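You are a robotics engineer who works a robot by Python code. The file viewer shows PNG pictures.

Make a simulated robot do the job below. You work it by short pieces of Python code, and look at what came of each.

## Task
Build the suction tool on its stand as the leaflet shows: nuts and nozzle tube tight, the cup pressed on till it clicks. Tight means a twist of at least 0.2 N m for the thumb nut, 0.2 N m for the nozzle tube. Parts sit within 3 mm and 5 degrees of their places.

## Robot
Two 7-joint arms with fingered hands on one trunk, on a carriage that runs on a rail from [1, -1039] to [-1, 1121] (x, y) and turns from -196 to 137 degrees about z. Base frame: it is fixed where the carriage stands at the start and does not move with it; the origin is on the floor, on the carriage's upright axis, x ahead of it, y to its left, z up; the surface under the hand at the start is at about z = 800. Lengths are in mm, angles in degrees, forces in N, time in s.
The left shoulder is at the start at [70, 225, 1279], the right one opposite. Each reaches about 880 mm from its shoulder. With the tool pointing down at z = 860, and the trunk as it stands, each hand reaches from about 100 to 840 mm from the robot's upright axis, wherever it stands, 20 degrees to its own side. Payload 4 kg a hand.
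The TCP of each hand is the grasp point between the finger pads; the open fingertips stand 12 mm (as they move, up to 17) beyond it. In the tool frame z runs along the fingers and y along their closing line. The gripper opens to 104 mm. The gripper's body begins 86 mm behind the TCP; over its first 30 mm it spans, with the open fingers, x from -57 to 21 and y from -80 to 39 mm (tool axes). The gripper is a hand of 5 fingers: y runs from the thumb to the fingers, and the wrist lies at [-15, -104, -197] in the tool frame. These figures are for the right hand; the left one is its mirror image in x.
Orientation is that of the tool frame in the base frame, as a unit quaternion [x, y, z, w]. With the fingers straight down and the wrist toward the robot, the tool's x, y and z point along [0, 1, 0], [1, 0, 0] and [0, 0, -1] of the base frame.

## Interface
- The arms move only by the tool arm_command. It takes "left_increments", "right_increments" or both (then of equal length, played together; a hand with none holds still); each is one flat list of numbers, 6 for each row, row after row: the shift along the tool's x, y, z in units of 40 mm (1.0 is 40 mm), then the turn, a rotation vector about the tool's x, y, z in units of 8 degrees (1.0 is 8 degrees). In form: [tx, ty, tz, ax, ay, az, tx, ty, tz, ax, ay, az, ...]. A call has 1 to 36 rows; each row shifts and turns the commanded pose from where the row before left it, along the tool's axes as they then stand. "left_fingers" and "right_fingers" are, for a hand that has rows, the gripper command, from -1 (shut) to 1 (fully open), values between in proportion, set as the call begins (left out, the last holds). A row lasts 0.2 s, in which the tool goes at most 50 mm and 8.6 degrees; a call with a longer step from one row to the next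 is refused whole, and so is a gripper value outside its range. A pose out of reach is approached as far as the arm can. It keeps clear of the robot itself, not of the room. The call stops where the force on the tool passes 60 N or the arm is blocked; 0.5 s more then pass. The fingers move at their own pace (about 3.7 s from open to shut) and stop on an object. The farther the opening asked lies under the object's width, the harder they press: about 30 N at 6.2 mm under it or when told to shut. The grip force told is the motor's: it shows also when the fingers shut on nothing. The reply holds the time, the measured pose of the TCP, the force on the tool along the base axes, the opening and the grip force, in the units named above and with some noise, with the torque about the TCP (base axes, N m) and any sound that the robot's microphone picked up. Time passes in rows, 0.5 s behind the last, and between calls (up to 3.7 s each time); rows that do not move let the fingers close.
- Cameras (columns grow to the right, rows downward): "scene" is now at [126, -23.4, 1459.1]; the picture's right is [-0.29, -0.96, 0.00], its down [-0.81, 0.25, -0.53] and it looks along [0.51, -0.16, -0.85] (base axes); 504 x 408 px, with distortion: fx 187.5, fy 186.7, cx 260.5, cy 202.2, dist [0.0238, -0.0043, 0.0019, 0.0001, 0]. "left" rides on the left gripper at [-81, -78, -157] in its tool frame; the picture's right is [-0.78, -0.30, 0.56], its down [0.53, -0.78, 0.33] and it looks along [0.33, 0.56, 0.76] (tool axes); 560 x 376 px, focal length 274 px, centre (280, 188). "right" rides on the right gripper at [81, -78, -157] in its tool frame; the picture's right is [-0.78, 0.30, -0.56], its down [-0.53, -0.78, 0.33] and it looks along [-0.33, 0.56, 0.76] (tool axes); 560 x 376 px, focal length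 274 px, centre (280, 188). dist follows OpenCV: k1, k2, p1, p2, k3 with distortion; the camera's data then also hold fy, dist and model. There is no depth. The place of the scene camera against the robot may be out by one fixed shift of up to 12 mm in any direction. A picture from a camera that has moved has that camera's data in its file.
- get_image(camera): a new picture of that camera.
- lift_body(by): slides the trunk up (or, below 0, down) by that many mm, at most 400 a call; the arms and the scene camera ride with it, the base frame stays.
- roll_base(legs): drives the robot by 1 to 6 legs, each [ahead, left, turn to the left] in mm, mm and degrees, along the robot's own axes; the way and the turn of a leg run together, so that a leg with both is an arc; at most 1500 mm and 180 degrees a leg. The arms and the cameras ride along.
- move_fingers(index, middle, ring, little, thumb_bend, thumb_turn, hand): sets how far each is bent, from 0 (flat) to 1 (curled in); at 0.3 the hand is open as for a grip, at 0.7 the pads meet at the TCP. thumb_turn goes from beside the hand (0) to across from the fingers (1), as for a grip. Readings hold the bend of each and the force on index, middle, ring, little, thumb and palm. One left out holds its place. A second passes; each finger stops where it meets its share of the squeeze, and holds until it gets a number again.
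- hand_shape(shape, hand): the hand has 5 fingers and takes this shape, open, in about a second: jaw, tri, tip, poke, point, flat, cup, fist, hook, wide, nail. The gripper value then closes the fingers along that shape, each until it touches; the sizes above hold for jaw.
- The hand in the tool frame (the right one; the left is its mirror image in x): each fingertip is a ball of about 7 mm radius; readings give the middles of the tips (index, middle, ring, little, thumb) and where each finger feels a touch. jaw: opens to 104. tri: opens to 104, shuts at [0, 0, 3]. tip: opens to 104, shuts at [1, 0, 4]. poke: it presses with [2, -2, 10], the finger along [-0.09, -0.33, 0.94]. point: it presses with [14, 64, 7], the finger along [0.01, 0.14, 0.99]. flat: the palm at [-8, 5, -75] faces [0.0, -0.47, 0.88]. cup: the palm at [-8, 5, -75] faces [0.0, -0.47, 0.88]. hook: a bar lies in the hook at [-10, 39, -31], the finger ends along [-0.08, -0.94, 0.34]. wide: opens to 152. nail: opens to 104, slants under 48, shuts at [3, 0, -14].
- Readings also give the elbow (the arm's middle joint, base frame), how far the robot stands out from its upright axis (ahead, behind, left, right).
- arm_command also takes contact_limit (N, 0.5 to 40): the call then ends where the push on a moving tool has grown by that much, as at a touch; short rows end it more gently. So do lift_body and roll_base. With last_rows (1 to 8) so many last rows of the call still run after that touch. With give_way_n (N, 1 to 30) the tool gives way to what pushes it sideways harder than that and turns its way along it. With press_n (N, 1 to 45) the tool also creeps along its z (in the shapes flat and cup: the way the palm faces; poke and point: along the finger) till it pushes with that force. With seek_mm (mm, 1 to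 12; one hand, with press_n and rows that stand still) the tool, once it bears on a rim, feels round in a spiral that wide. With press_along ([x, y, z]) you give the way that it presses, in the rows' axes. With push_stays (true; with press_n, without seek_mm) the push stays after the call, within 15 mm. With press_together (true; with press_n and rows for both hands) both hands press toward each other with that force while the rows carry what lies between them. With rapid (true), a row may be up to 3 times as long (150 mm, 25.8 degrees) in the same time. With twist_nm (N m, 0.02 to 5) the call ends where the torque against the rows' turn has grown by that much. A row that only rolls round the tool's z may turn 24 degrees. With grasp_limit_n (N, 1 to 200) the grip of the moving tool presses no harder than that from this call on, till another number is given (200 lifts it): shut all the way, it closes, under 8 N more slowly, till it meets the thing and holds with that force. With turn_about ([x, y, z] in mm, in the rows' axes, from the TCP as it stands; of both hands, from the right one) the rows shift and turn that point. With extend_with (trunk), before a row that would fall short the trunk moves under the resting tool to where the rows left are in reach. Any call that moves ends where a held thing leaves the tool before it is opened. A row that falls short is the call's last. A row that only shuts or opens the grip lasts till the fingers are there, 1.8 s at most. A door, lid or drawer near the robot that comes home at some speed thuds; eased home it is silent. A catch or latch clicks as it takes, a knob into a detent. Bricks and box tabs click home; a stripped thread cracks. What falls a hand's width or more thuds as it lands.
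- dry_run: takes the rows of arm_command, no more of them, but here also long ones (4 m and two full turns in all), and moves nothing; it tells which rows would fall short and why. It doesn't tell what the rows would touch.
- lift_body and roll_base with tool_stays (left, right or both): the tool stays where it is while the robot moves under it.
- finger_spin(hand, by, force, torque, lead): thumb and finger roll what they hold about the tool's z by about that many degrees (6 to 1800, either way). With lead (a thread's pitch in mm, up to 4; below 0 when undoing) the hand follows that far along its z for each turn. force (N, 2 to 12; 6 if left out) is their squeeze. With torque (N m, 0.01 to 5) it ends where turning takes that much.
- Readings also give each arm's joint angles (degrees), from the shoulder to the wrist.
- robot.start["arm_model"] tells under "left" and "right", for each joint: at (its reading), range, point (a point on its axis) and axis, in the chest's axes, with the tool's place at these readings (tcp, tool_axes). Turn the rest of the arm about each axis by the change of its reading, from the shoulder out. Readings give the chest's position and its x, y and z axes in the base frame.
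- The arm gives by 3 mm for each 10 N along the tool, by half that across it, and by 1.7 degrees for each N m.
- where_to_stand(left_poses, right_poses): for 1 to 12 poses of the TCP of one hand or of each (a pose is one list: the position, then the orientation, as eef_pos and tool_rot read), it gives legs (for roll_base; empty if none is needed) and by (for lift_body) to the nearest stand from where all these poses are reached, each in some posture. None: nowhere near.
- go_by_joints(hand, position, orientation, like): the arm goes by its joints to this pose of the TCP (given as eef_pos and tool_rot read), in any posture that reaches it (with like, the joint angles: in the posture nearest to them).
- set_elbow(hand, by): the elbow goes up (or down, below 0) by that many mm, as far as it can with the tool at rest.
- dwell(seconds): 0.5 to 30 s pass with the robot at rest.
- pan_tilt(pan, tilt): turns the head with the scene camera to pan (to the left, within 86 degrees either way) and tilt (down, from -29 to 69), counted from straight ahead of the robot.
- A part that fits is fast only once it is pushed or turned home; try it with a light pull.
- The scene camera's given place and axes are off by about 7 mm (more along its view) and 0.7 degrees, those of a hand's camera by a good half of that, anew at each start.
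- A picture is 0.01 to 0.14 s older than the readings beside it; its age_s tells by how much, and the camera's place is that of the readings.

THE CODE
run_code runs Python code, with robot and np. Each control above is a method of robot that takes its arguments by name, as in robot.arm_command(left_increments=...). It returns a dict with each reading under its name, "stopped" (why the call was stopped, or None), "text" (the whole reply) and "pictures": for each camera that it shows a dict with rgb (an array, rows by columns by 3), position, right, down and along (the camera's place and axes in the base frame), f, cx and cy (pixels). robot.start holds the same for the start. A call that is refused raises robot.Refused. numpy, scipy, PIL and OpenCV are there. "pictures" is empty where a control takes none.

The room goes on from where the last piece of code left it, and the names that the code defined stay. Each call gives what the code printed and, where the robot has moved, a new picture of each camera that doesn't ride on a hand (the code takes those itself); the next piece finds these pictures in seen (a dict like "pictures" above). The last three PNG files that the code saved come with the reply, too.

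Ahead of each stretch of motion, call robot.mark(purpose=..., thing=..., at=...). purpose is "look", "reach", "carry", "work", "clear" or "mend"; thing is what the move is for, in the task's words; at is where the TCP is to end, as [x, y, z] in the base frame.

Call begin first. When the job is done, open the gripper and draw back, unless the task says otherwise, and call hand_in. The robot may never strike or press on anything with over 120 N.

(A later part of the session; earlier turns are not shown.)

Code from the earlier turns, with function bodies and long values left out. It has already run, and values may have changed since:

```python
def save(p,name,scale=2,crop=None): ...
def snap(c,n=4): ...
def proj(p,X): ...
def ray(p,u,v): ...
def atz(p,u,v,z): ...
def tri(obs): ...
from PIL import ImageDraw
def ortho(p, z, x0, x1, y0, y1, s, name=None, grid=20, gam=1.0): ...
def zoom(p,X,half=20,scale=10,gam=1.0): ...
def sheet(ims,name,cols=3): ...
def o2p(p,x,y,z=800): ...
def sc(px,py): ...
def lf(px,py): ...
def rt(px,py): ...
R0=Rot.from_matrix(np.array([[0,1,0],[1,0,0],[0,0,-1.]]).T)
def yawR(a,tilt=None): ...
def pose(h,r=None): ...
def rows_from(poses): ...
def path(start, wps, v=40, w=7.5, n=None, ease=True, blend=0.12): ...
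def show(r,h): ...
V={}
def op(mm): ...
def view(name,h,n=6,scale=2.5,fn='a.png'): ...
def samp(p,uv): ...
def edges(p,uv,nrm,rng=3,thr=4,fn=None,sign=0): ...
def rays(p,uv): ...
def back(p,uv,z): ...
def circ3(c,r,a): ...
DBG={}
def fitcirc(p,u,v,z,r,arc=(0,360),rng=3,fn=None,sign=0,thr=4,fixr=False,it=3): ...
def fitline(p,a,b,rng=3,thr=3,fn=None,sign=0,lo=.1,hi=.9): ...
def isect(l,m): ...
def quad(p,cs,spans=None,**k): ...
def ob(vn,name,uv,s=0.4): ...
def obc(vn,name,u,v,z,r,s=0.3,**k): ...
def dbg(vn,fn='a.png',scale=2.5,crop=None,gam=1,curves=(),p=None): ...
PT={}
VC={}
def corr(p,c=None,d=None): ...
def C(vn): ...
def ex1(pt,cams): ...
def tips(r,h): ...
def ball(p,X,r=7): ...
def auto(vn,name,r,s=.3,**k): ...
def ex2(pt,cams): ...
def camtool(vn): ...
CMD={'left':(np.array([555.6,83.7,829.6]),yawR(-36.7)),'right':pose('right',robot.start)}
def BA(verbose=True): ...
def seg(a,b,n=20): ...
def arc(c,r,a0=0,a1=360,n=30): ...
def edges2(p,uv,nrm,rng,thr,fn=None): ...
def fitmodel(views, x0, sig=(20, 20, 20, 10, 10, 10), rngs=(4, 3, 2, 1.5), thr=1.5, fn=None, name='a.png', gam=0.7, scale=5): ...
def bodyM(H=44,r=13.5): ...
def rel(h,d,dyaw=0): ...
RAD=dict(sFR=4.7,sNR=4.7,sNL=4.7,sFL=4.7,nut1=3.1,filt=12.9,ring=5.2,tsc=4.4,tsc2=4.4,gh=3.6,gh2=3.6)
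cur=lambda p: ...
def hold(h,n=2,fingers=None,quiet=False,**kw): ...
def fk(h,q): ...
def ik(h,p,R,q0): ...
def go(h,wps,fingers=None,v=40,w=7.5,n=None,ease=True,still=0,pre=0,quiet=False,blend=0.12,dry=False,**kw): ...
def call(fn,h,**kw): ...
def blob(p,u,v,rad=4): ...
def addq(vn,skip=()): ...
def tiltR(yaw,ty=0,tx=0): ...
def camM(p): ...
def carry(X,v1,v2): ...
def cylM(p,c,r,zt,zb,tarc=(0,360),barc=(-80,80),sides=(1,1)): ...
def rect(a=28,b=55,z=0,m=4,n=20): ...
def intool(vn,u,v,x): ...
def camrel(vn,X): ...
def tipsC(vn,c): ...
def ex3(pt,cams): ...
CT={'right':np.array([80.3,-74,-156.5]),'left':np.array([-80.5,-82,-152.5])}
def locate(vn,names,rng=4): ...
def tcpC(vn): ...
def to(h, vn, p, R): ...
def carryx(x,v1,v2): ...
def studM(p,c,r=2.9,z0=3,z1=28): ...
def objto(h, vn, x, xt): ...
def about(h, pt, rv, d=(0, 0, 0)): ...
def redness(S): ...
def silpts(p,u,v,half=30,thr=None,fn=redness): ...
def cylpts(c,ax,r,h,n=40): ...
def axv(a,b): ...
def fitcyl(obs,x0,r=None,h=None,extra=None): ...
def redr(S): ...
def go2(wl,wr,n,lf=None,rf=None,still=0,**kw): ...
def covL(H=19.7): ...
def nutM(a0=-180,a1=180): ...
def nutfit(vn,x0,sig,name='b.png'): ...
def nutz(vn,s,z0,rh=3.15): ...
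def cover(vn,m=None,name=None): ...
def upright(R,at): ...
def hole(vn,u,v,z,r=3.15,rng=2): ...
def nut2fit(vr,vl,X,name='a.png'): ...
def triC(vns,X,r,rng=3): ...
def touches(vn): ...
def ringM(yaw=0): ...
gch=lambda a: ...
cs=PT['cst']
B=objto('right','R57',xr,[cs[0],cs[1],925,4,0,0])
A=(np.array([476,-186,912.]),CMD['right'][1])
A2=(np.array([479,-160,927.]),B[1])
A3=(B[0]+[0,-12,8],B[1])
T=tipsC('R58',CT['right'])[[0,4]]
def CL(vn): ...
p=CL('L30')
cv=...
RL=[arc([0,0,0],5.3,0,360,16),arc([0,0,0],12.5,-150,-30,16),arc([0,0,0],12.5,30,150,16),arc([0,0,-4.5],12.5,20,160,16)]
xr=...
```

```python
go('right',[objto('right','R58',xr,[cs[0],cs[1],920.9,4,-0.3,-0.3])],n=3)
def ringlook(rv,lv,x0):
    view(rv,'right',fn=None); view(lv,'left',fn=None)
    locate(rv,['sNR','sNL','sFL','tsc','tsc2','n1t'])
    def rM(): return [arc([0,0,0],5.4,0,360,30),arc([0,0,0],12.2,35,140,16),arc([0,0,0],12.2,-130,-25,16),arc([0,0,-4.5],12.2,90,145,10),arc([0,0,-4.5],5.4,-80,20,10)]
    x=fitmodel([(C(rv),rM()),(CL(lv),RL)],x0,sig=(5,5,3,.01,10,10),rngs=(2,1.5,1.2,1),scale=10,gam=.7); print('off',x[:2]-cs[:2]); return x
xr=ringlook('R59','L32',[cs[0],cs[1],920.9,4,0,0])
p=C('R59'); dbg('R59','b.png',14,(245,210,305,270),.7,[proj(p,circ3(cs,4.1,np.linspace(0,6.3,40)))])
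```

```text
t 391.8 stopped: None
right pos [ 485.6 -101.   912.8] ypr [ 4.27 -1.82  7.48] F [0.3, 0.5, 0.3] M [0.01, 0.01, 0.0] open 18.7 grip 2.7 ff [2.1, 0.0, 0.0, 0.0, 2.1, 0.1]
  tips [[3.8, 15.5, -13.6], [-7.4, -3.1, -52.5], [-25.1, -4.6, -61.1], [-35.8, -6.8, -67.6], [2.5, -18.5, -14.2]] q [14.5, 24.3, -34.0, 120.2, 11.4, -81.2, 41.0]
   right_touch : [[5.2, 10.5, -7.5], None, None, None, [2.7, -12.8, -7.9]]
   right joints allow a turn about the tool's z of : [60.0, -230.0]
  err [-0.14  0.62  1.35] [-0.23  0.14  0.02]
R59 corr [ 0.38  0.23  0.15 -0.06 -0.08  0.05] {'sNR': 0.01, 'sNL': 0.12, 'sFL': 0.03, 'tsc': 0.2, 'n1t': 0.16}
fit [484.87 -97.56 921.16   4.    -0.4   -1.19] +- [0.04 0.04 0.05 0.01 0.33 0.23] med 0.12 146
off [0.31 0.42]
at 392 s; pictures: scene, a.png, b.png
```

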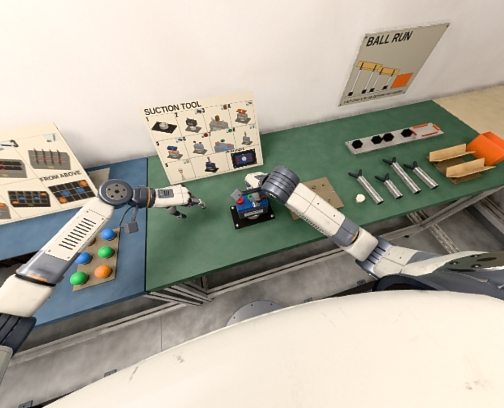

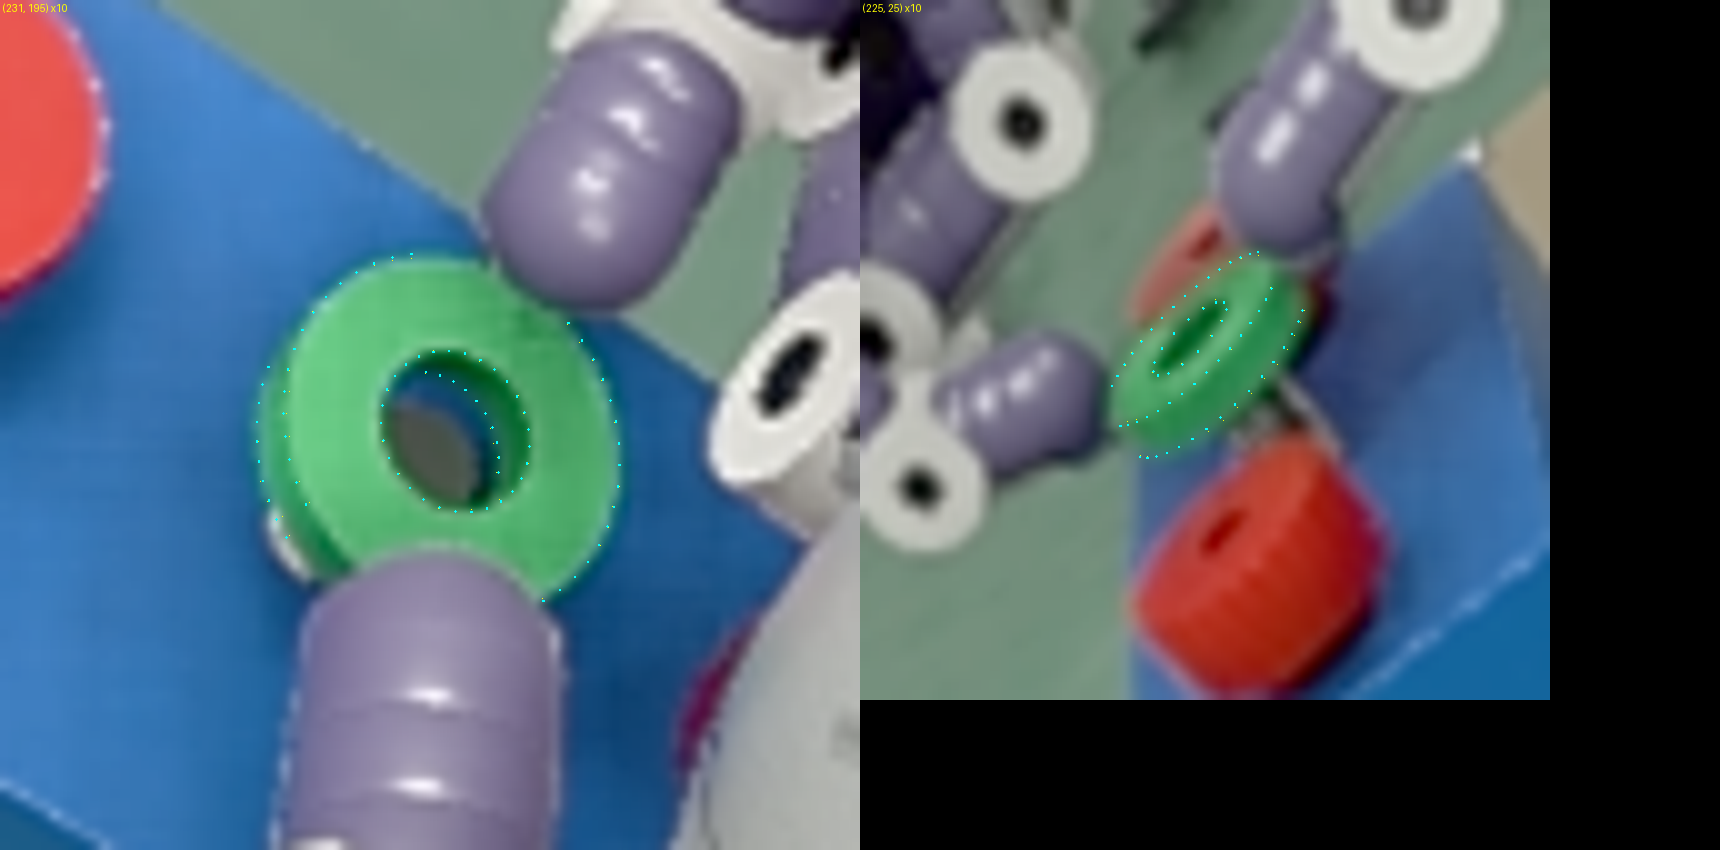

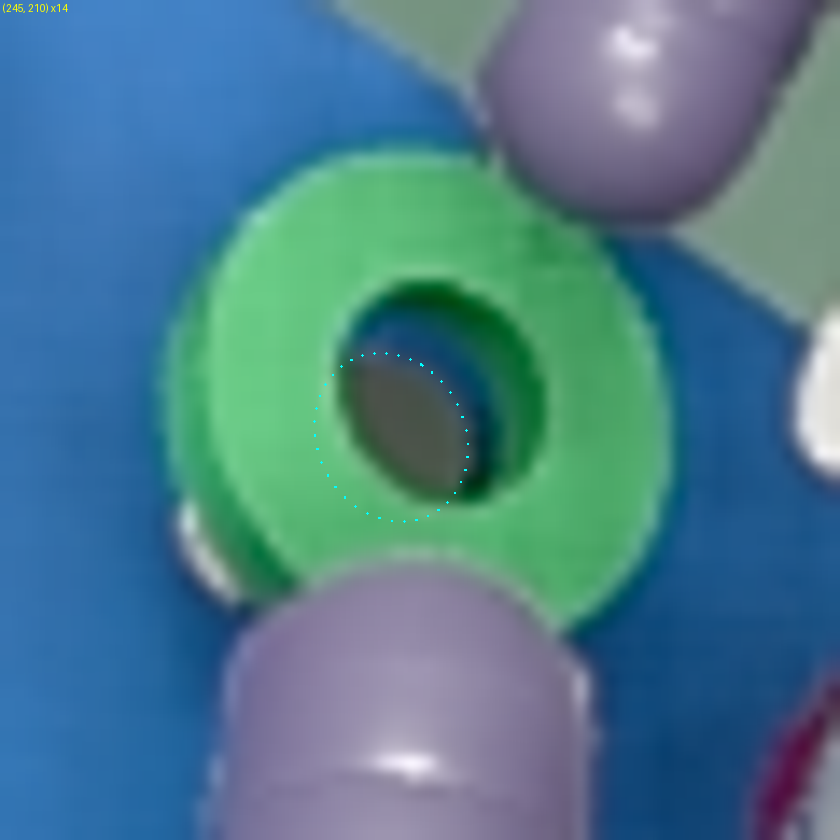

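```python
go('right',[rel('right',[-0.35,-0.4,-1.3]),rel('right',[-0.35,-0.4,-8])],n=7,contact_limit=3)
xr=ringlook('R60','L33',[cs[0],cs[1],913.2,4,0,0])
```

```text
t 393.5 stopped: None
right pos [ 486.1 -101.3  904. ] ypr [ 4.27 -1.82  7.48] F [-1.8, -0.2, 0.6] M [-0.01, -0.02, 0.02] open 16.5 grip 3.4 ff [3.2, 0.0, 0.0, 0.1, 4.1, 0.0]
  tips [[2.5, 16.0, -13.1], [-7.4, -3.1, -52.5], [-25.1, -4.6, -61.1], [-35.8, -6.8, -67.6], [2.5, -18.5, -14.2]] q [13.7, 24.5, -34.1, 119.3, 11.0, -79.7, 40.9]
   right_touch : [[1.9, 11.0, -7.0], None, None, None, [1.5, -11.9, -8.7]]
   right joints allow a turn about the tool's z of : [70.0, -230.0]
  err [0.71 0.72 0.55] [-0.23  0.14  0.02]
R60 corr [ 0.22  0.44 -0.23  0.07  0.06 -0.01] {'sNR': 0.07, 'sNL': 0.05, 'sFL': 0.14, 'tsc': 0.16, 'n1t': 0.15}
fit [485.32 -98.53 911.93   4.     3.78  -0.95] +- [0.05 0.04 0.07 0.01 0.39 0.33] med 0.19 142
off [ 0.77 -0.56]
at 394 s; pictures: scene, a.png
```

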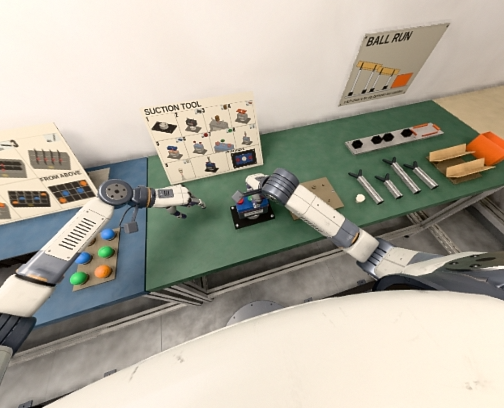

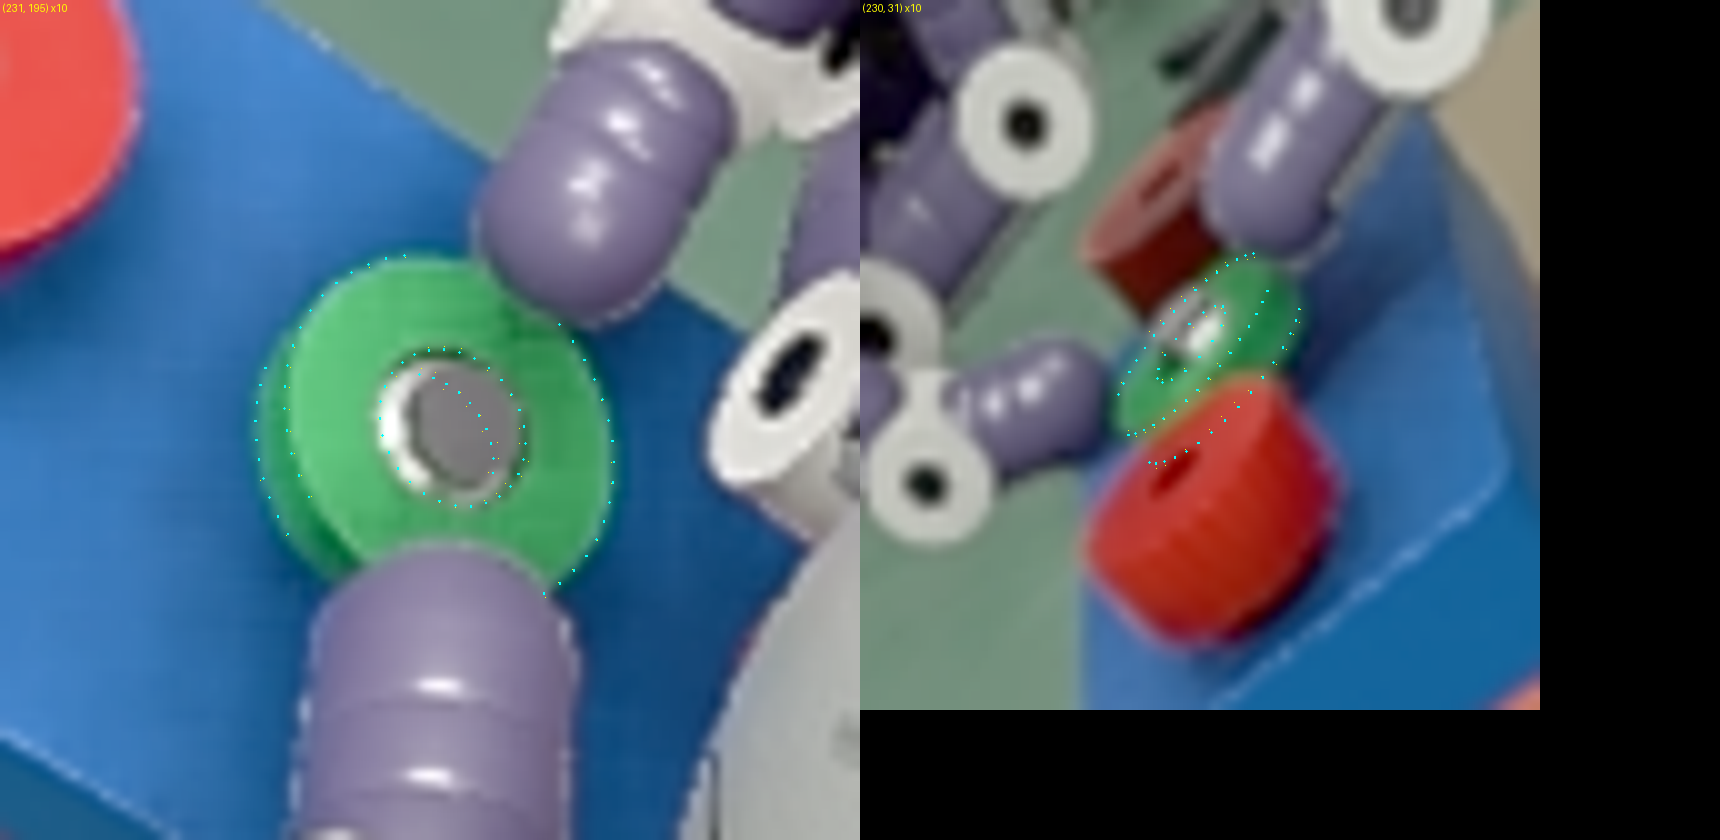

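```python
go('right',[rel('right',[-0.8,0.1,-6.5])],n=5,contact_limit=3)
robot.mark(purpose='clear',thing='green ring',at=[485,-103,930])
go('right',[rel('right',[0,-2,32])],fingers=op(40),n=4,pre=4)
view('R61','right',fn='a.png'); view('L34','left',fn=None); view('S4','scene',fn=None)
locate('R61',['sNR','sNL','sFL','tsc','tsc2','n1t','cst'])
p=C('R61'); 
sheet([dbg('R61',None,7,(200,170,340,320),.6,[proj(p,circ3([cs[0],cs[1],904.8],12.2,np.linspace(0,6.3,40)))]),dbg('L34',None,8,(220,10,330,120),.7,[proj(CL('L34'),circ3([cs[0],cs[1],904.8],12.2,np.linspace(0,6.3,40)))])],'b.png')
```

```text
t 394.7 stopped: None
right pos [ 483.1 -102.1  898.7] ypr [ 4.27 -1.82  7.48] F [0.7, 0.7, 0.7] M [0.01, 0.0, -0.03] open 16.8 grip 2.8 ff [4.1, 0.1, 0.1, 0.0, 3.6, 0.0]
  tips [[2.5, 16.0, -13.1], [-7.4, -3.1, -52.5], [-25.1, -4.6, -61.1], [-35.8, -6.8, -67.6], [2.5, -18.5, -14.2]] q [13.1, 24.6, -34.2, 119.0, 10.5, -78.7, 41.0]
   right_touch : [[3.1, 10.7, -7.0], None, None, None, [2.8, -11.9, -8.2]]
   right joints allow a turn about the tool's z of : [70.0, -230.0]
  err [-1.49 -0.18  1.75] [-0.23  0.14  0.02]
t 397.5 stopped: None
right pos [ 484.7 -104.4  929.8] ypr [ 4.27 -1.82  7.48] F [-0.8, 0.6, -0.4] M [-0.01, -0.03, 0.02] open 40.8 grip 0.0 ff [0.0, 0.1, 0.0, 0.1, 0.1, 0.0]
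  tips [[2.1, 27.3, -14.5], [-8.1, -4.2, -47.7], [-25.1, -6.8, -55.3], [-36.7, -7.6, -61.9], [2.3, -27.4, -15.4]] q [15.6, 24.4, -32.9, 122.1, 12.8, -84.0, 40.6]
   right joints allow a turn about the tool's z of : [60.0, -230.0]
  err [ 0.11 -0.48  0.85] [-0.23  0.14  0.02]
R61 corr [ 0.16 -0.79 -1.16  0.03  0.04 -0.06] {'sNR': 0.07, 'sNL': 0.08, 'sFL': 0.07, 'tsc': 0.18, 'n1t': 0.43, 'cst': 0.54}
at 398 s; pictures: scene, a.png, b.png
```

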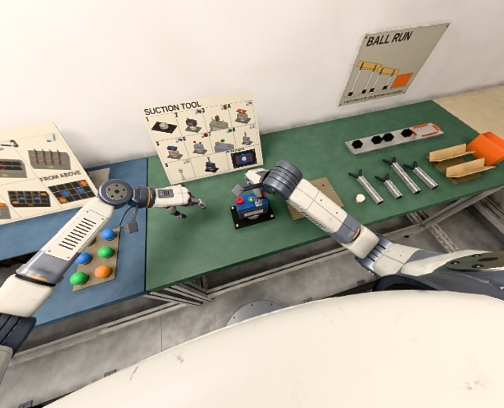

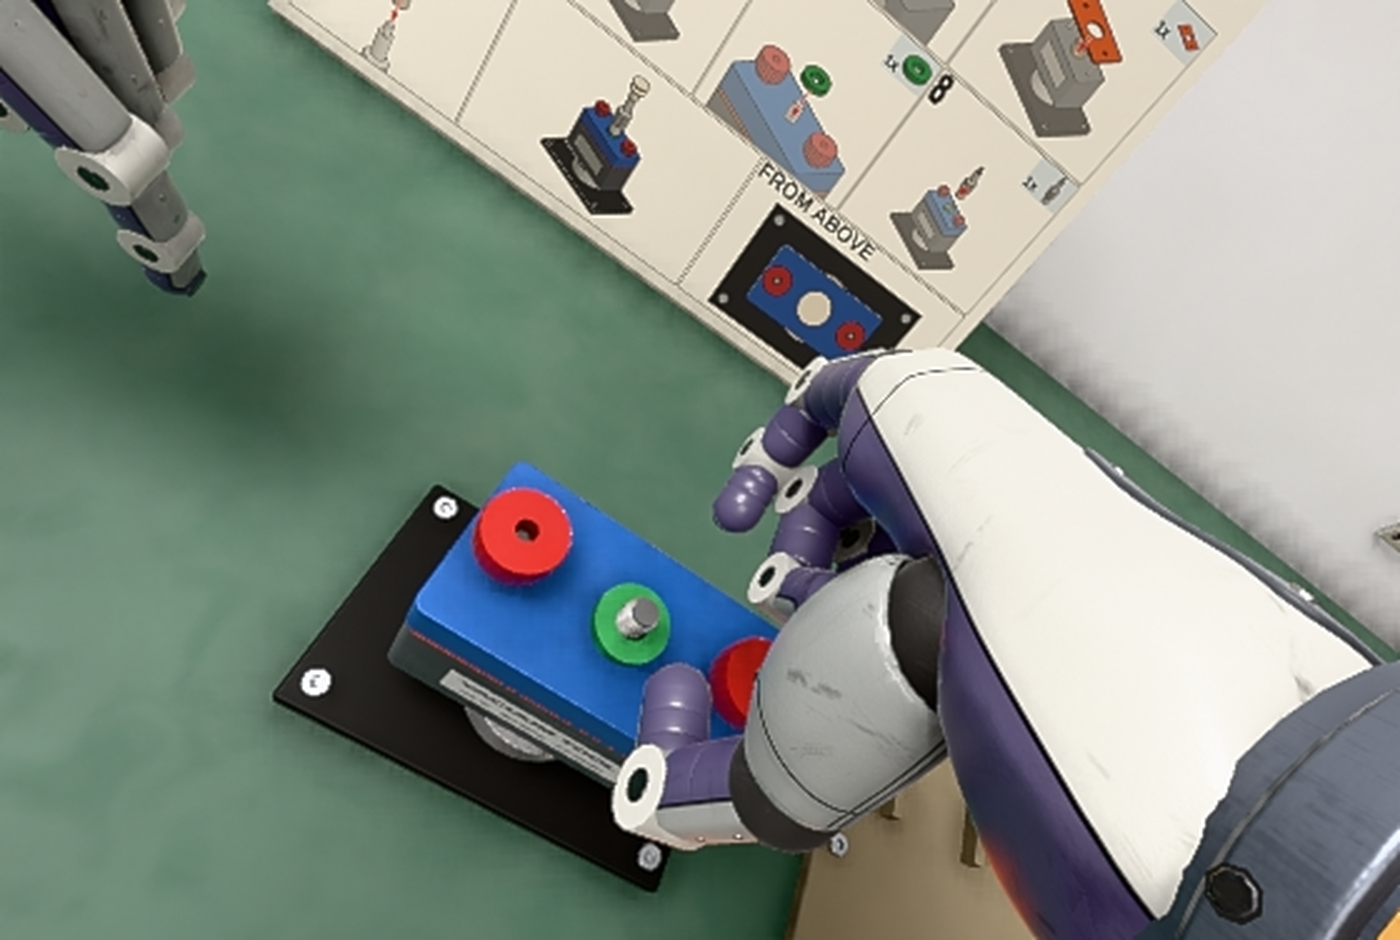

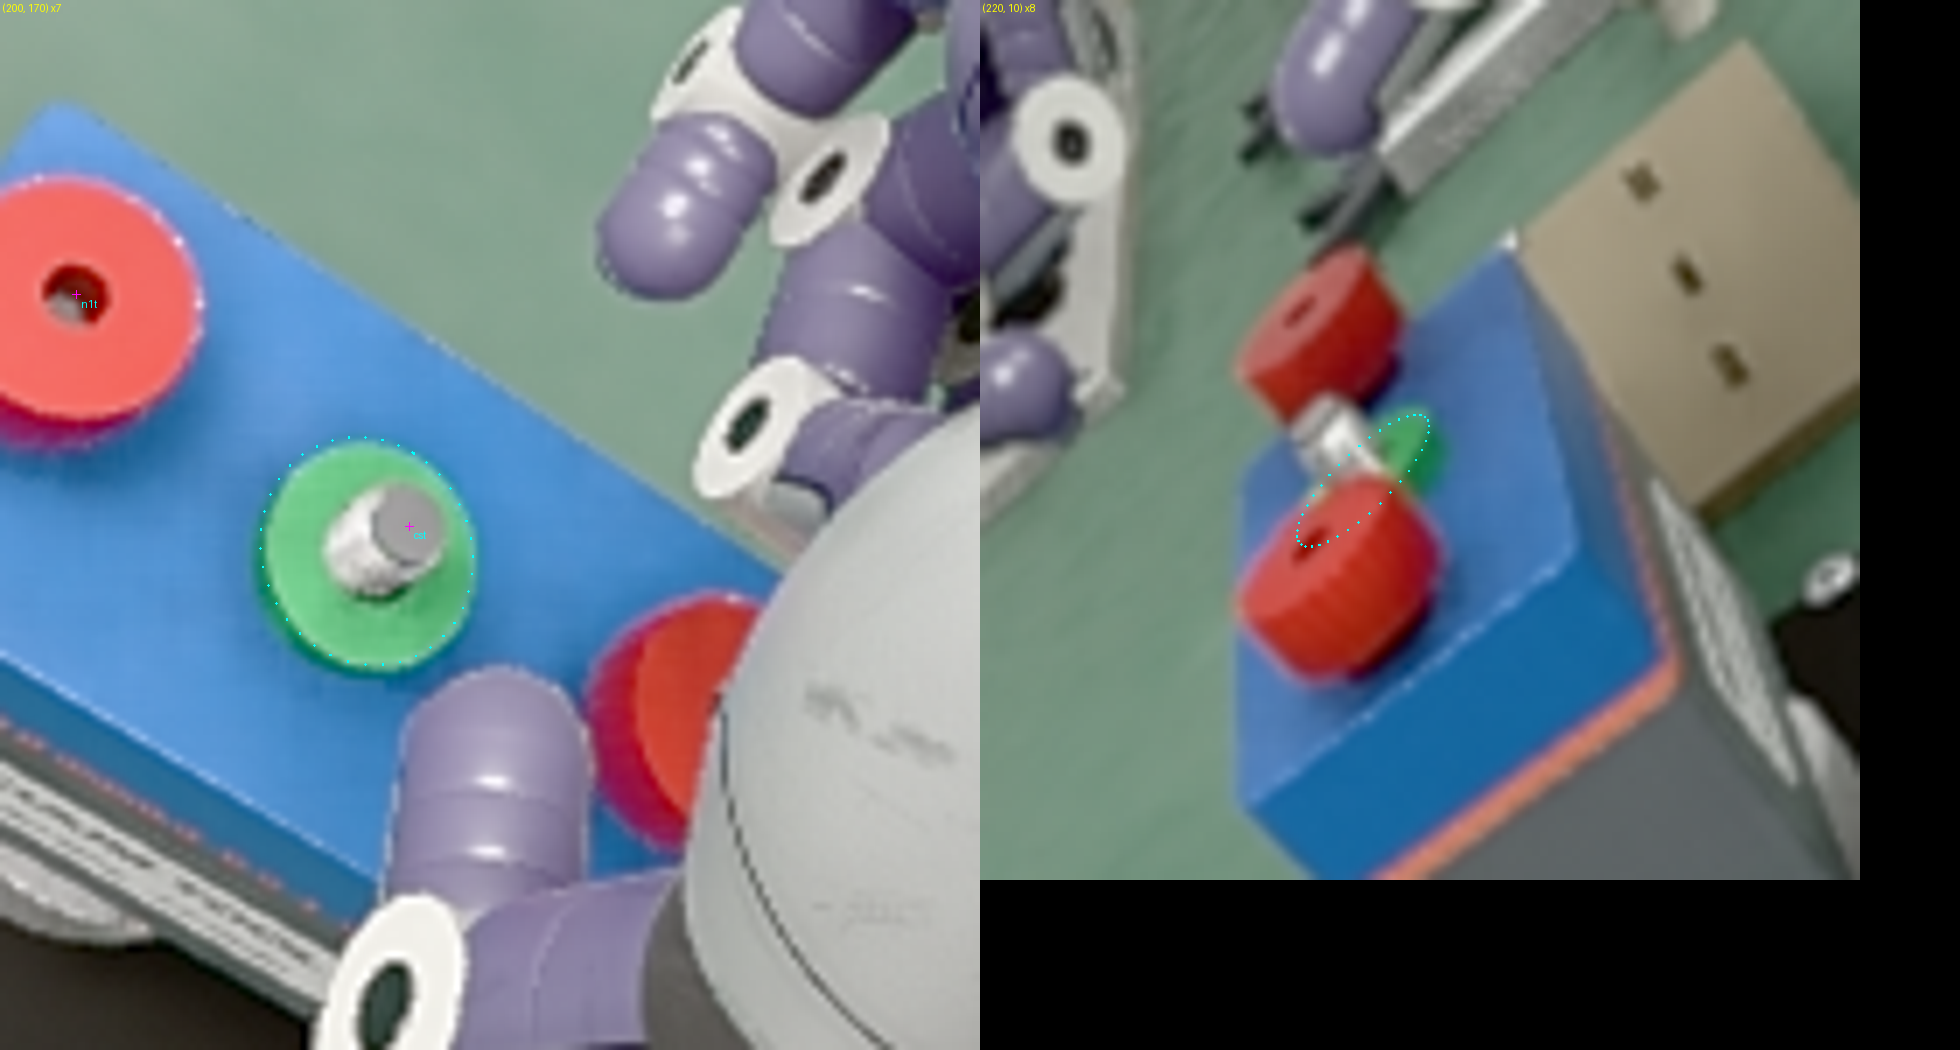

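```python
tb=np.array([359,-368,840.])
ims=[]
for vn in V:
    p=C(vn); 
    if (tb-p['position'])@p['along']<30: continue
    u,v=proj(p,tb)[0]; H,W=p['rgb'].shape[:2]
    if 5<u<W-5 and 5<v<H-5:
        d=np.linalg.norm(tb-p['position']); print(vn,int(u),int(v),int(d),end=' | ')
        if not vn.startswith('S') and not(vn.startswith('L') and int(vn[1:].rstrip('abcdefgh') or 0)>25):
            im=zoom(p,tb,50,2,.8); ImageDraw.Draw(im).text((2,14),vn,fill=(255,0,0)); ims.append(im)
sheet(ims,'a.png',9)
```

```text
R0 102 298 428 | S0 331 218 744 | S1 331 218 744 | R1 101 297 428 | S2 331 218 745 | S3 331 218 744 | S4 331 218 745 |
at 398 s; pictures: a.png
```

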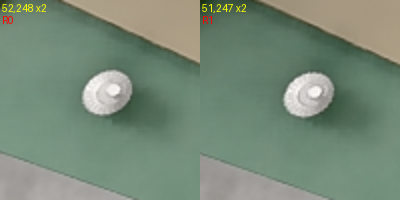

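```python
ims=[dbg('R0',None,6,(70,260,270,345),.9),dbg('S0',None,12,(310,180,400,240),1),dbg('L30',None,10,(280,0,380,40),.8)]
sheet(ims,'a.png',1)
# leaflet pictures
ims=[dbg('R49',None,8,(262,20,332,90),1.2),dbg('R49',None,8,(385,95,475,150),1.2),dbg('R61',None,8,(130,0,180,40),1.2),dbg('R61',None,8,(205,20,275,90),1.2)]
sheet(ims,'b.png',2)
print(list(V))
```

```text
['L0', 'R0', 'S0', 'L1', 'S1', 'L2', 'L3', 'L3b', 'L4', 'R1', 'L5', 'L6', 'L7', 'L8', 'R2', 'R3', 'R4', 'R5', 'R6', 'S2', 'L9', 'R7', 'L10', 'R8', 'L11', 'R9', 'R10', 'R11', 'R12', 'R13', 'R14', 'R15', 'R16', 'R17', 'R18', 'R19', 'R20', 'R21', 'R22', 'R23', 'R24', 'R25', 'R26', 'R27', 'R28', 'R29', 'R30', 'R31', 'R32', 'R33', 'R34', 'R35', 'R36', 'L12', 'L13', 'R37', 'L14', 'L15', 'L16', 'L17', 'L18', 'L19', 'L20', 'L21', 'L22', 'L23', 'S3', 'L24', 'L25', 'R38', 'R39', 'R40', 'R41', 'R42', 'R43', 'L26', 'R44', 'L27', 'R45', 'L28', 'R46', 'R47', 'L29', 'R48', 'R49', 'L30', 'R50', 'R51', 'R52', 'R53', 'R54', 'R55', 'R56', 'R57', 'R58', 'L31', 'R59', 'L32', 'R60', 'L33', 'R61', 'L34', 'S4']
at 398 s; pictures: b.png
```

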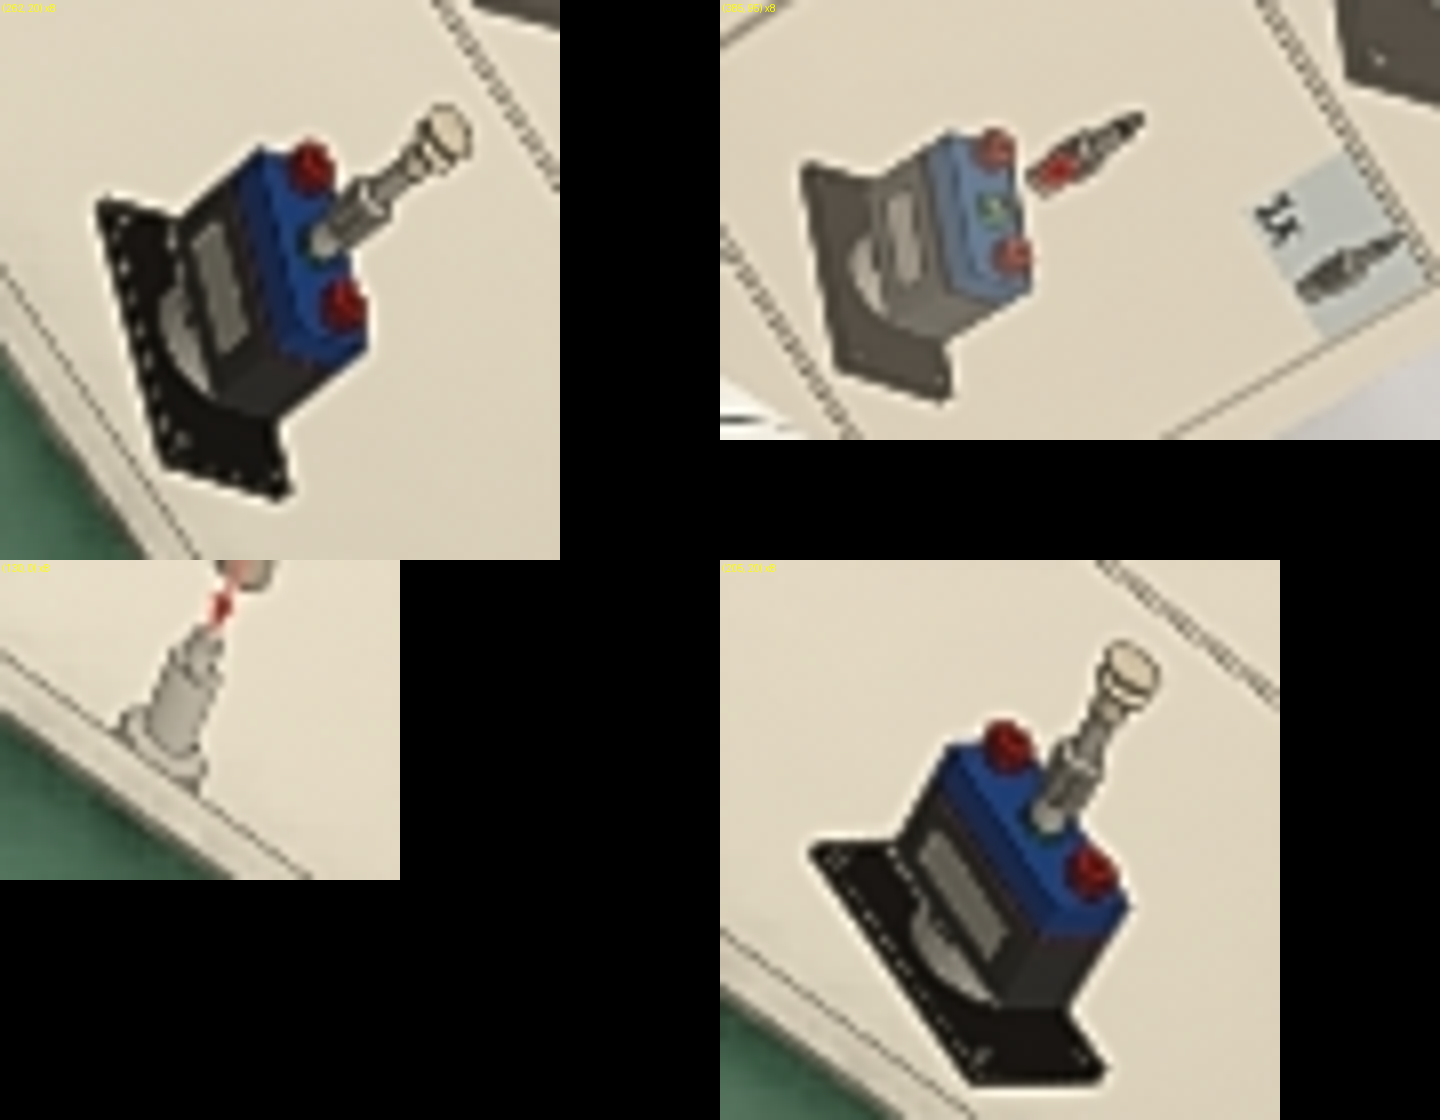

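```python
ims=[dbg('R0',None,5,(70,260,270,345),.9),dbg('S0',None,8,(310,180,400,240),1),dbg('L30',None,10,(280,0,380,40),.8)]
sheet(ims,'c.png',1)
```

```text
at 398 s; pictures: c.png
```

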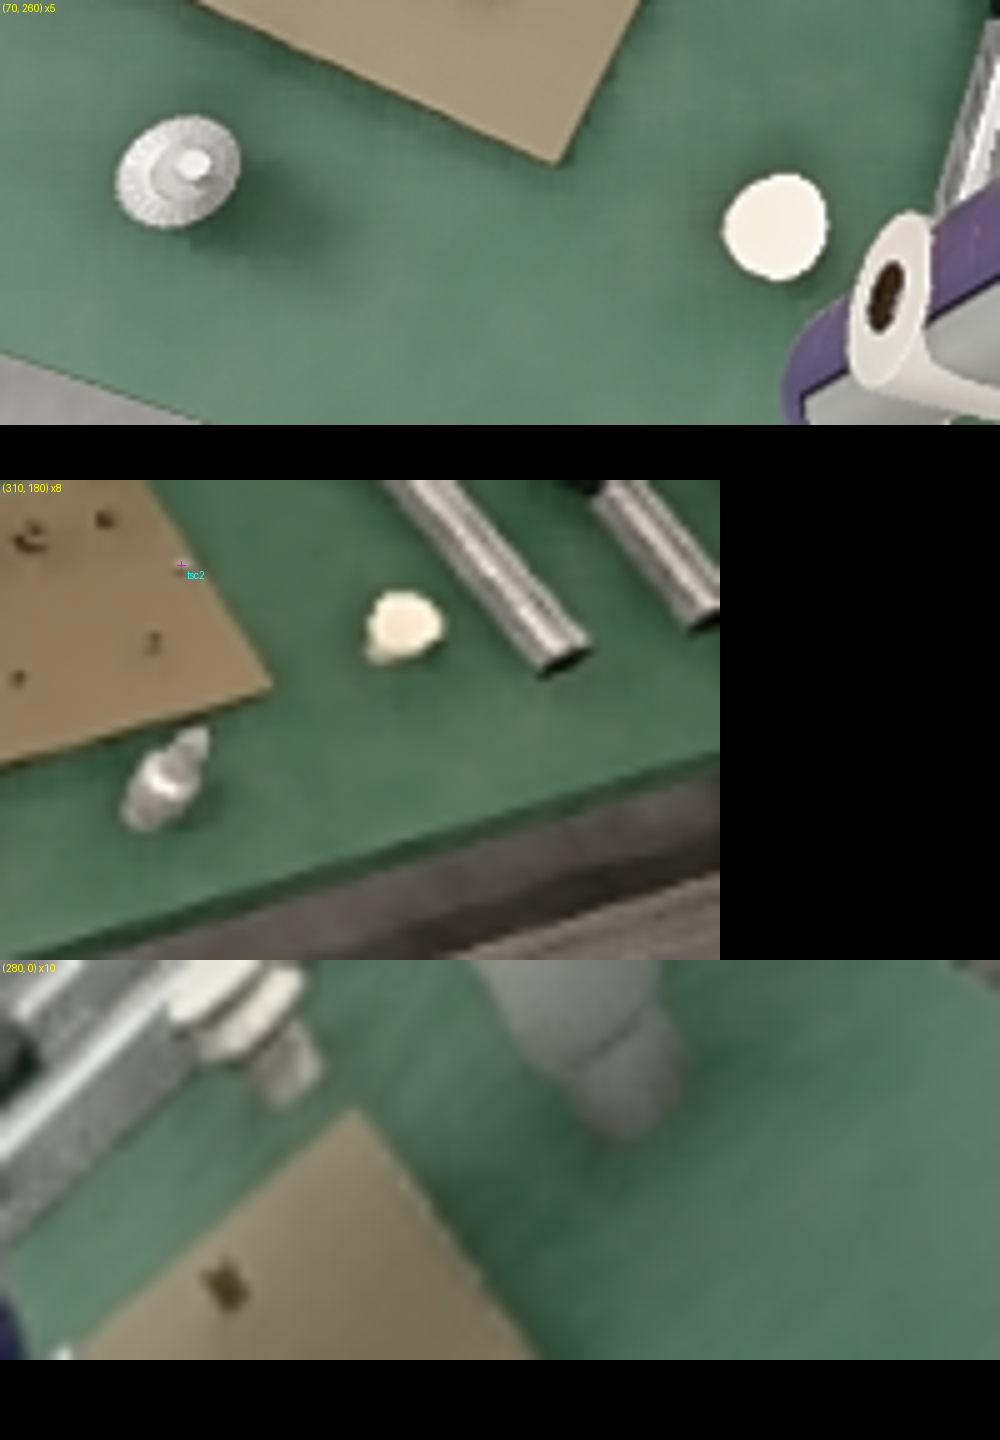

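```python
print([j['range'] for j in robot.start['arm_model']['right']['joints']] if 'joints' in robot.start['arm_model']['right'] else robot.start['arm_model']['right'])
print('tube top',tri([(C('R0'),70+194/5,260+164/5),(C('S0'),310+198/8,180+(735-480)/8)]))
print('tube foot L',back(CL('L30'),[280+64.8,(1112-960)/10],799.6),'S',back(C('S0'),[310+143/8,180+(812-480)/8],799.6))
print('cup top',tri([(C('R0'),70+776/5,260+227/5),(C('S0'),310+406/8,180+(622-480)/8)]))
print('cup foot L',back(CL('L30'),[280+29.8,(1086-960)/10],799.6),'S',back(C('S0'),[310+380/8,180+(651-480)/8],799.6))
go('right',[(np.array([420,-250,960.]),yawR(10)),(np.array([359,-368,915.]),yawR(15)),(np.array([359,-368,860.]),yawR(15)),(np.array([400,-300,990.]),yawR(20)),(np.array([484.6,-98,990.]),yawR(25)),(np.array([484.6,-98,1030.]),yawR(25)),(np.array([484.6,-98,950.]),yawR(25)),(np.array([484.6,-98,950.]),yawR(-25))],dry=True,v=60,w=20)
```

```text
{'at': [-4.41, 146.63, -33.62, 127.55, 45.91, 1.79, 88.24], 'range': [[-66.0, 170.0], [-23.0, 147.0], [-147.0, 147.0], [2.0, 144.0], [-164.0, 164.0], [-115.0, 115.0], [-172.0, 172.0]], 'point': [[70.0, -155.0, 0.0], [70.0, -225.0, 0.0], [76.5, -281.1, 84.9], [107.9, -421.3, 275.7], [180.3, -438.9, 202.6], [311.0, -445.7, 28.8], [344.1, -445.7, -15.1]], 'axis': [[0.0, -1.0, 0.0], [-0.997, 0.0, 0.0769], [0.0642, -0.5501, 0.8326], [0.5873, 0.6954, 0.4142], [0.6006, -0.0313, -0.799], [0.7984, -0.0317, 0.6014], [0.6017, -0.0002, -0.7988]], 'slides': [False, False, False, False, False, False, False], 'tcp': [415.4, -430.7, -168.5], 'tool_axes': [[0.0008, 1.0, 0.0004], [1.0, -0.0008, -0.0002], [-0.0002, 0.0004, -1.0]]}
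tube top (array([ 364.14, -368.75,  879.35]), [array([-0. ,  0.2]), array([-0.1, -0. ])])
tube foot L [[ 364.77 -366.04  799.6 ]] S [[ 365.19 -369.86  799.6 ]]
cup top (array([ 411.55, -528.04,  831.75]), [array([0. , 0.2]), array([-0.1, -0. ])])
cup foot L [[ 412.82 -528.01  799.6 ]] S [[ 413.7  -531.24  799.6 ]]
19 every row is in reach
right fingertips at the last pose, as now bent (base frame): [[510.0, -108.0, 965.0], [478.0, -104.0, 999.0], [468.0, -118.0, 1006.0], [463.0, -128.0, 1013.0], [460.0, -85.0, 966.0]]
at 398 s; pictures: scene
```

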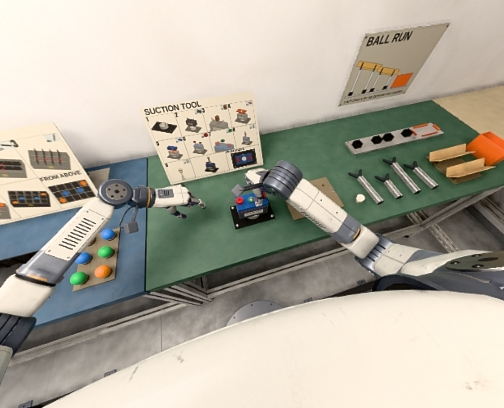

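```python
robot.mark(purpose='reach',thing='nozzle tube',at=[364,-368,860])
call('hand_shape','right',shape='tip')
go('right',[(np.array([470,-150,950.]),yawR(6)),(np.array([385,-335,935.]),yawR(13)),(np.array([364.3,-369.5,896.]),yawR(15))],fingers=op(42),v=34)
view('R62','right',fn='a.png'); view('L35','left',fn=None)
locate('R62',['sNR','sFR','tsc','tsc2'])
print(tcpC('R62')[0])
dbg('R62','b.png',7,(200,170,340,320),.8)
```

```text
t 398.4 stopped: None
right pos [ 484.8 -104.7  929.6] ypr [ 4.27 -1.82  7.48] F [0.7, -0.6, -0.5] M [-0.02, -0.01, 0.0] open 91.3 grip 0.0 ff [0.0, 0.1, 0.0, 0.0, 0.0, 0.0]
  tips [[1.5, 56.3, 2.6], [-8.1, -4.2, -47.7], [-25.1, -6.8, -55.3], [-36.7, -7.6, -61.9], [1.6, -57.8, 1.7]] q [15.6, 24.5, -32.9, 122.1, 12.8, -84.0, 40.6]
t 401.3 stopped: None
right pos [ 364.7 -372.3  896.7] ypr [14.79  0.11 -0.23] F [0.0, -0.2, -0.1] M [-0.01, 0.03, 0.02] open 42.4 grip 0.1 ff [0.0, 0.0, 0.1, 0.0, 0.1, 0.0]
  tips [[0.0, 27.8, 3.9], [-7.5, -3.6, -47.2], [-24.5, -7.2, -55.6], [-36.1, -8.2, -61.6], [-0.4, -29.1, 2.3]] q [-43.7, 60.9, 18.9, 127.3, 48.0, -45.6, 13.0]
   right joints allow a turn about the tool's z of : [120.0, -220.0]
  err [ 0.4 -2.8  0.7] [-0.25  0.05 -0.21]
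R62 corr [-0.1   0.18  0.42  0.02 -0.02 -0.  ] {'sNR': 0.09, 'sFR': 0.12}
[ 364.72 -370.28  897.52]
at 401 s; pictures: scene, a.png, b.png
```

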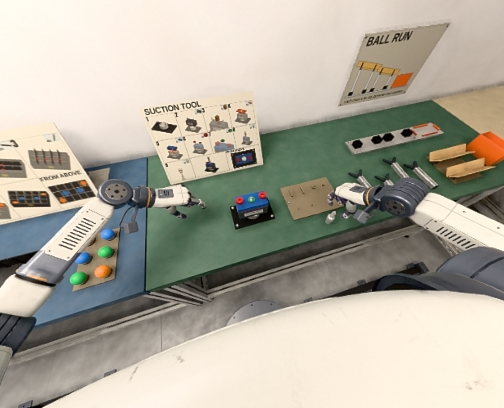

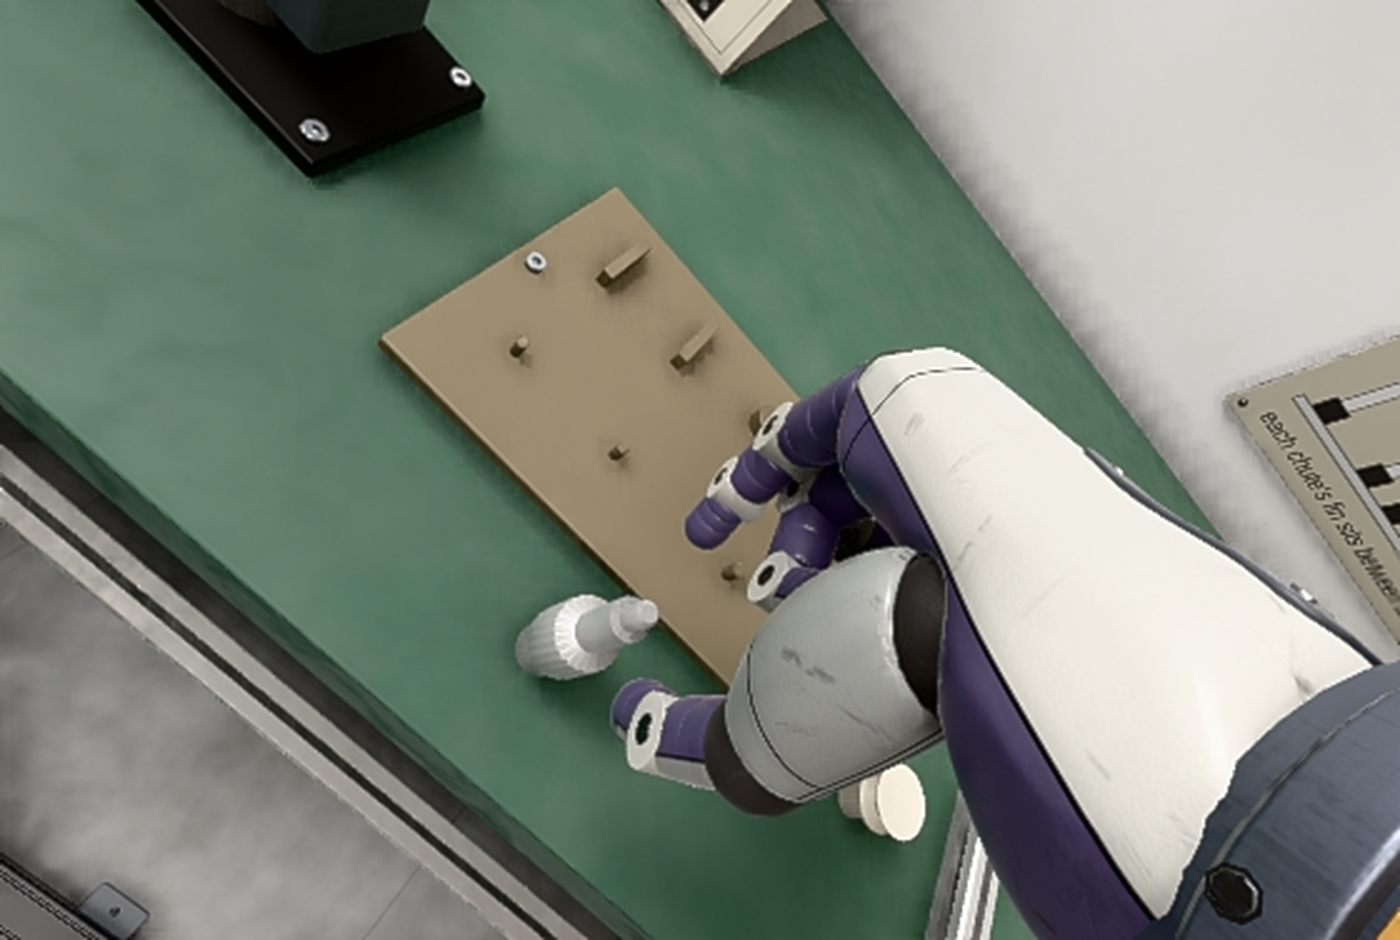

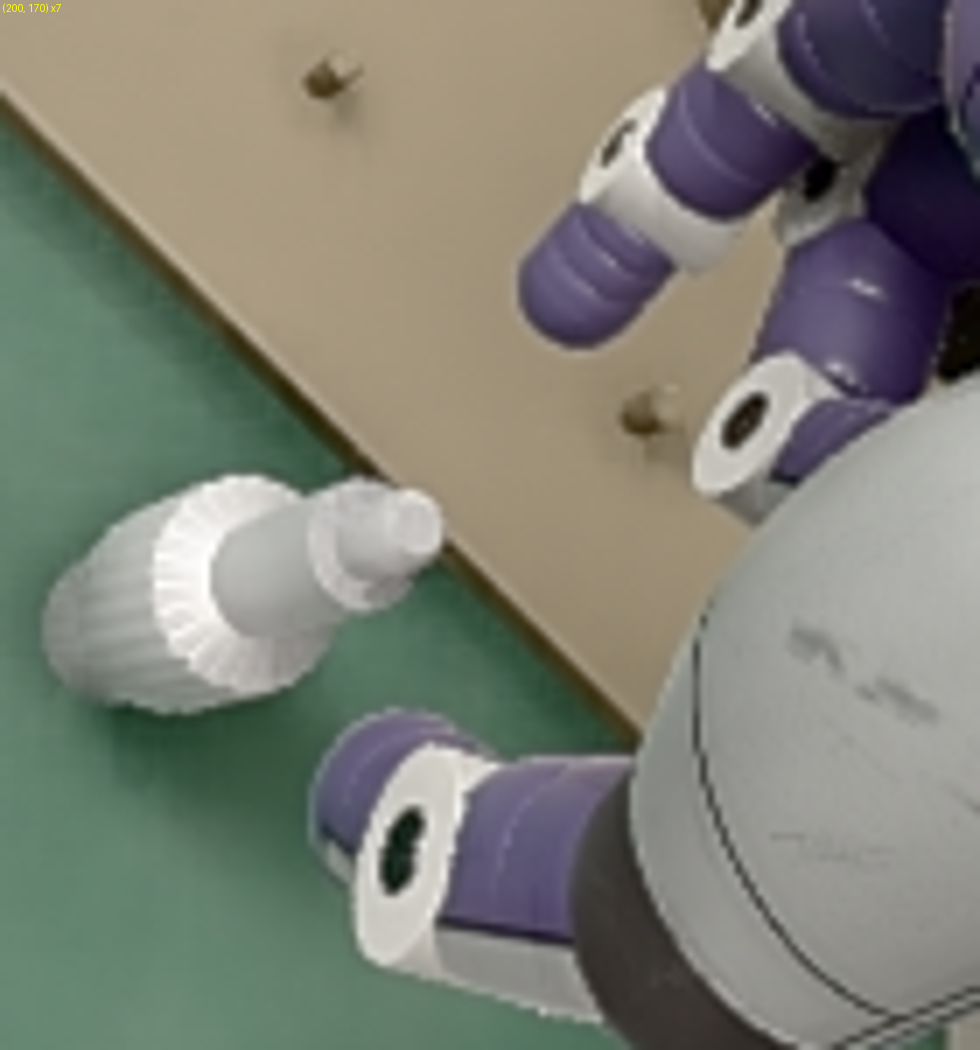

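```python
p=C('R62')
ob('R62','tsc',fitcirc(p,*proj(p,PT['tsc'])[0],PT['tsc'][2],RAD['tsc'],fixr=True)[0],.3); locate('R62',['sNR','sFR']); p=C('R62')
top,e=tri([(C('R0'),70+194/5,260+164/5),(C('S0'),310+198/8,180+(735-480)/8),(p,200+413/7,170+524/7)]); print(top,e)
def zon(p,uv,c):
    d=ray(p,*uv); o=p['position']; t=((np.array(c[:2])-o[:2])@d[:2])/(d[:2]@d[:2]); X=o+t*d; return X
for nm,uv,r,a in [('shoulder',(363,545),7.5,(60,260)),('knurltop',(245,587),13,(40,280)),('foot',(103,635),10,(80,210))]:
    X=zon(p,(200+uv[0]/7,170+uv[1]/7),top); f=fitcirc(p,200+uv[0]/7,170+uv[1]/7,X[2],r,arc=a,rng=2); print(nm,X,f[1:],zon(p,f[0],top))
A_=np.linspace(0,6.3,60)
prof=[(0,10),(16,10),(16,13),(46,13),(46,7.5),(68,7.5),(68,4.5),(80,3.6)]
cv=lambda p:[proj(p,circ3([top[0],top[1],799.6+z],r,A_)) for z,r in prof]
DBG.clear()
sheet([dbg('R62',None,12,(200,225,275,285),1.3,cv(p)),dbg('R62',None,12,(200,225,275,285),2.),dbg('L30',None,12,(315,0,375,40),.8,cv(CL('L30'))),dbg('R62',None,14,(325,295,385,345),2.)],'b.png',2)
```

```text
R62 corr [-0.63 -0.42  1.22  0.01 -0.02  0.02] {'tsc': 1.45, 'sNR': 0.18, 'sFR': 0.12}
[ 364.17 -368.77  880.01] [array([0.1, 0.2]), array([ 0. , -0.1]), array([-0.7,  0. ])]
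shoulder [ 363.85 -369.28  869.94] (np.float64(7.208241901962585), array([ 364.29, -369.49,  869.94]), np.float64(0.09002214960367372)) [ 363.88 -369.23  870.77]
knurltop [ 363.64 -369.61  840.65] (np.float64(12.86352921768617), array([ 364.66, -369.86,  840.65]), np.float64(0.15957985108223038)) [ 363.82 -369.33  842.6 ]
foot [ 363.49 -369.83  796.15] (np.float64(9.520270952458636), array([ 365.02, -369.7 ,  796.15]), np.float64(0.11761384680961573)) [ 364.   -369.05  799.  ]
at 401 s; pictures: b.png
```

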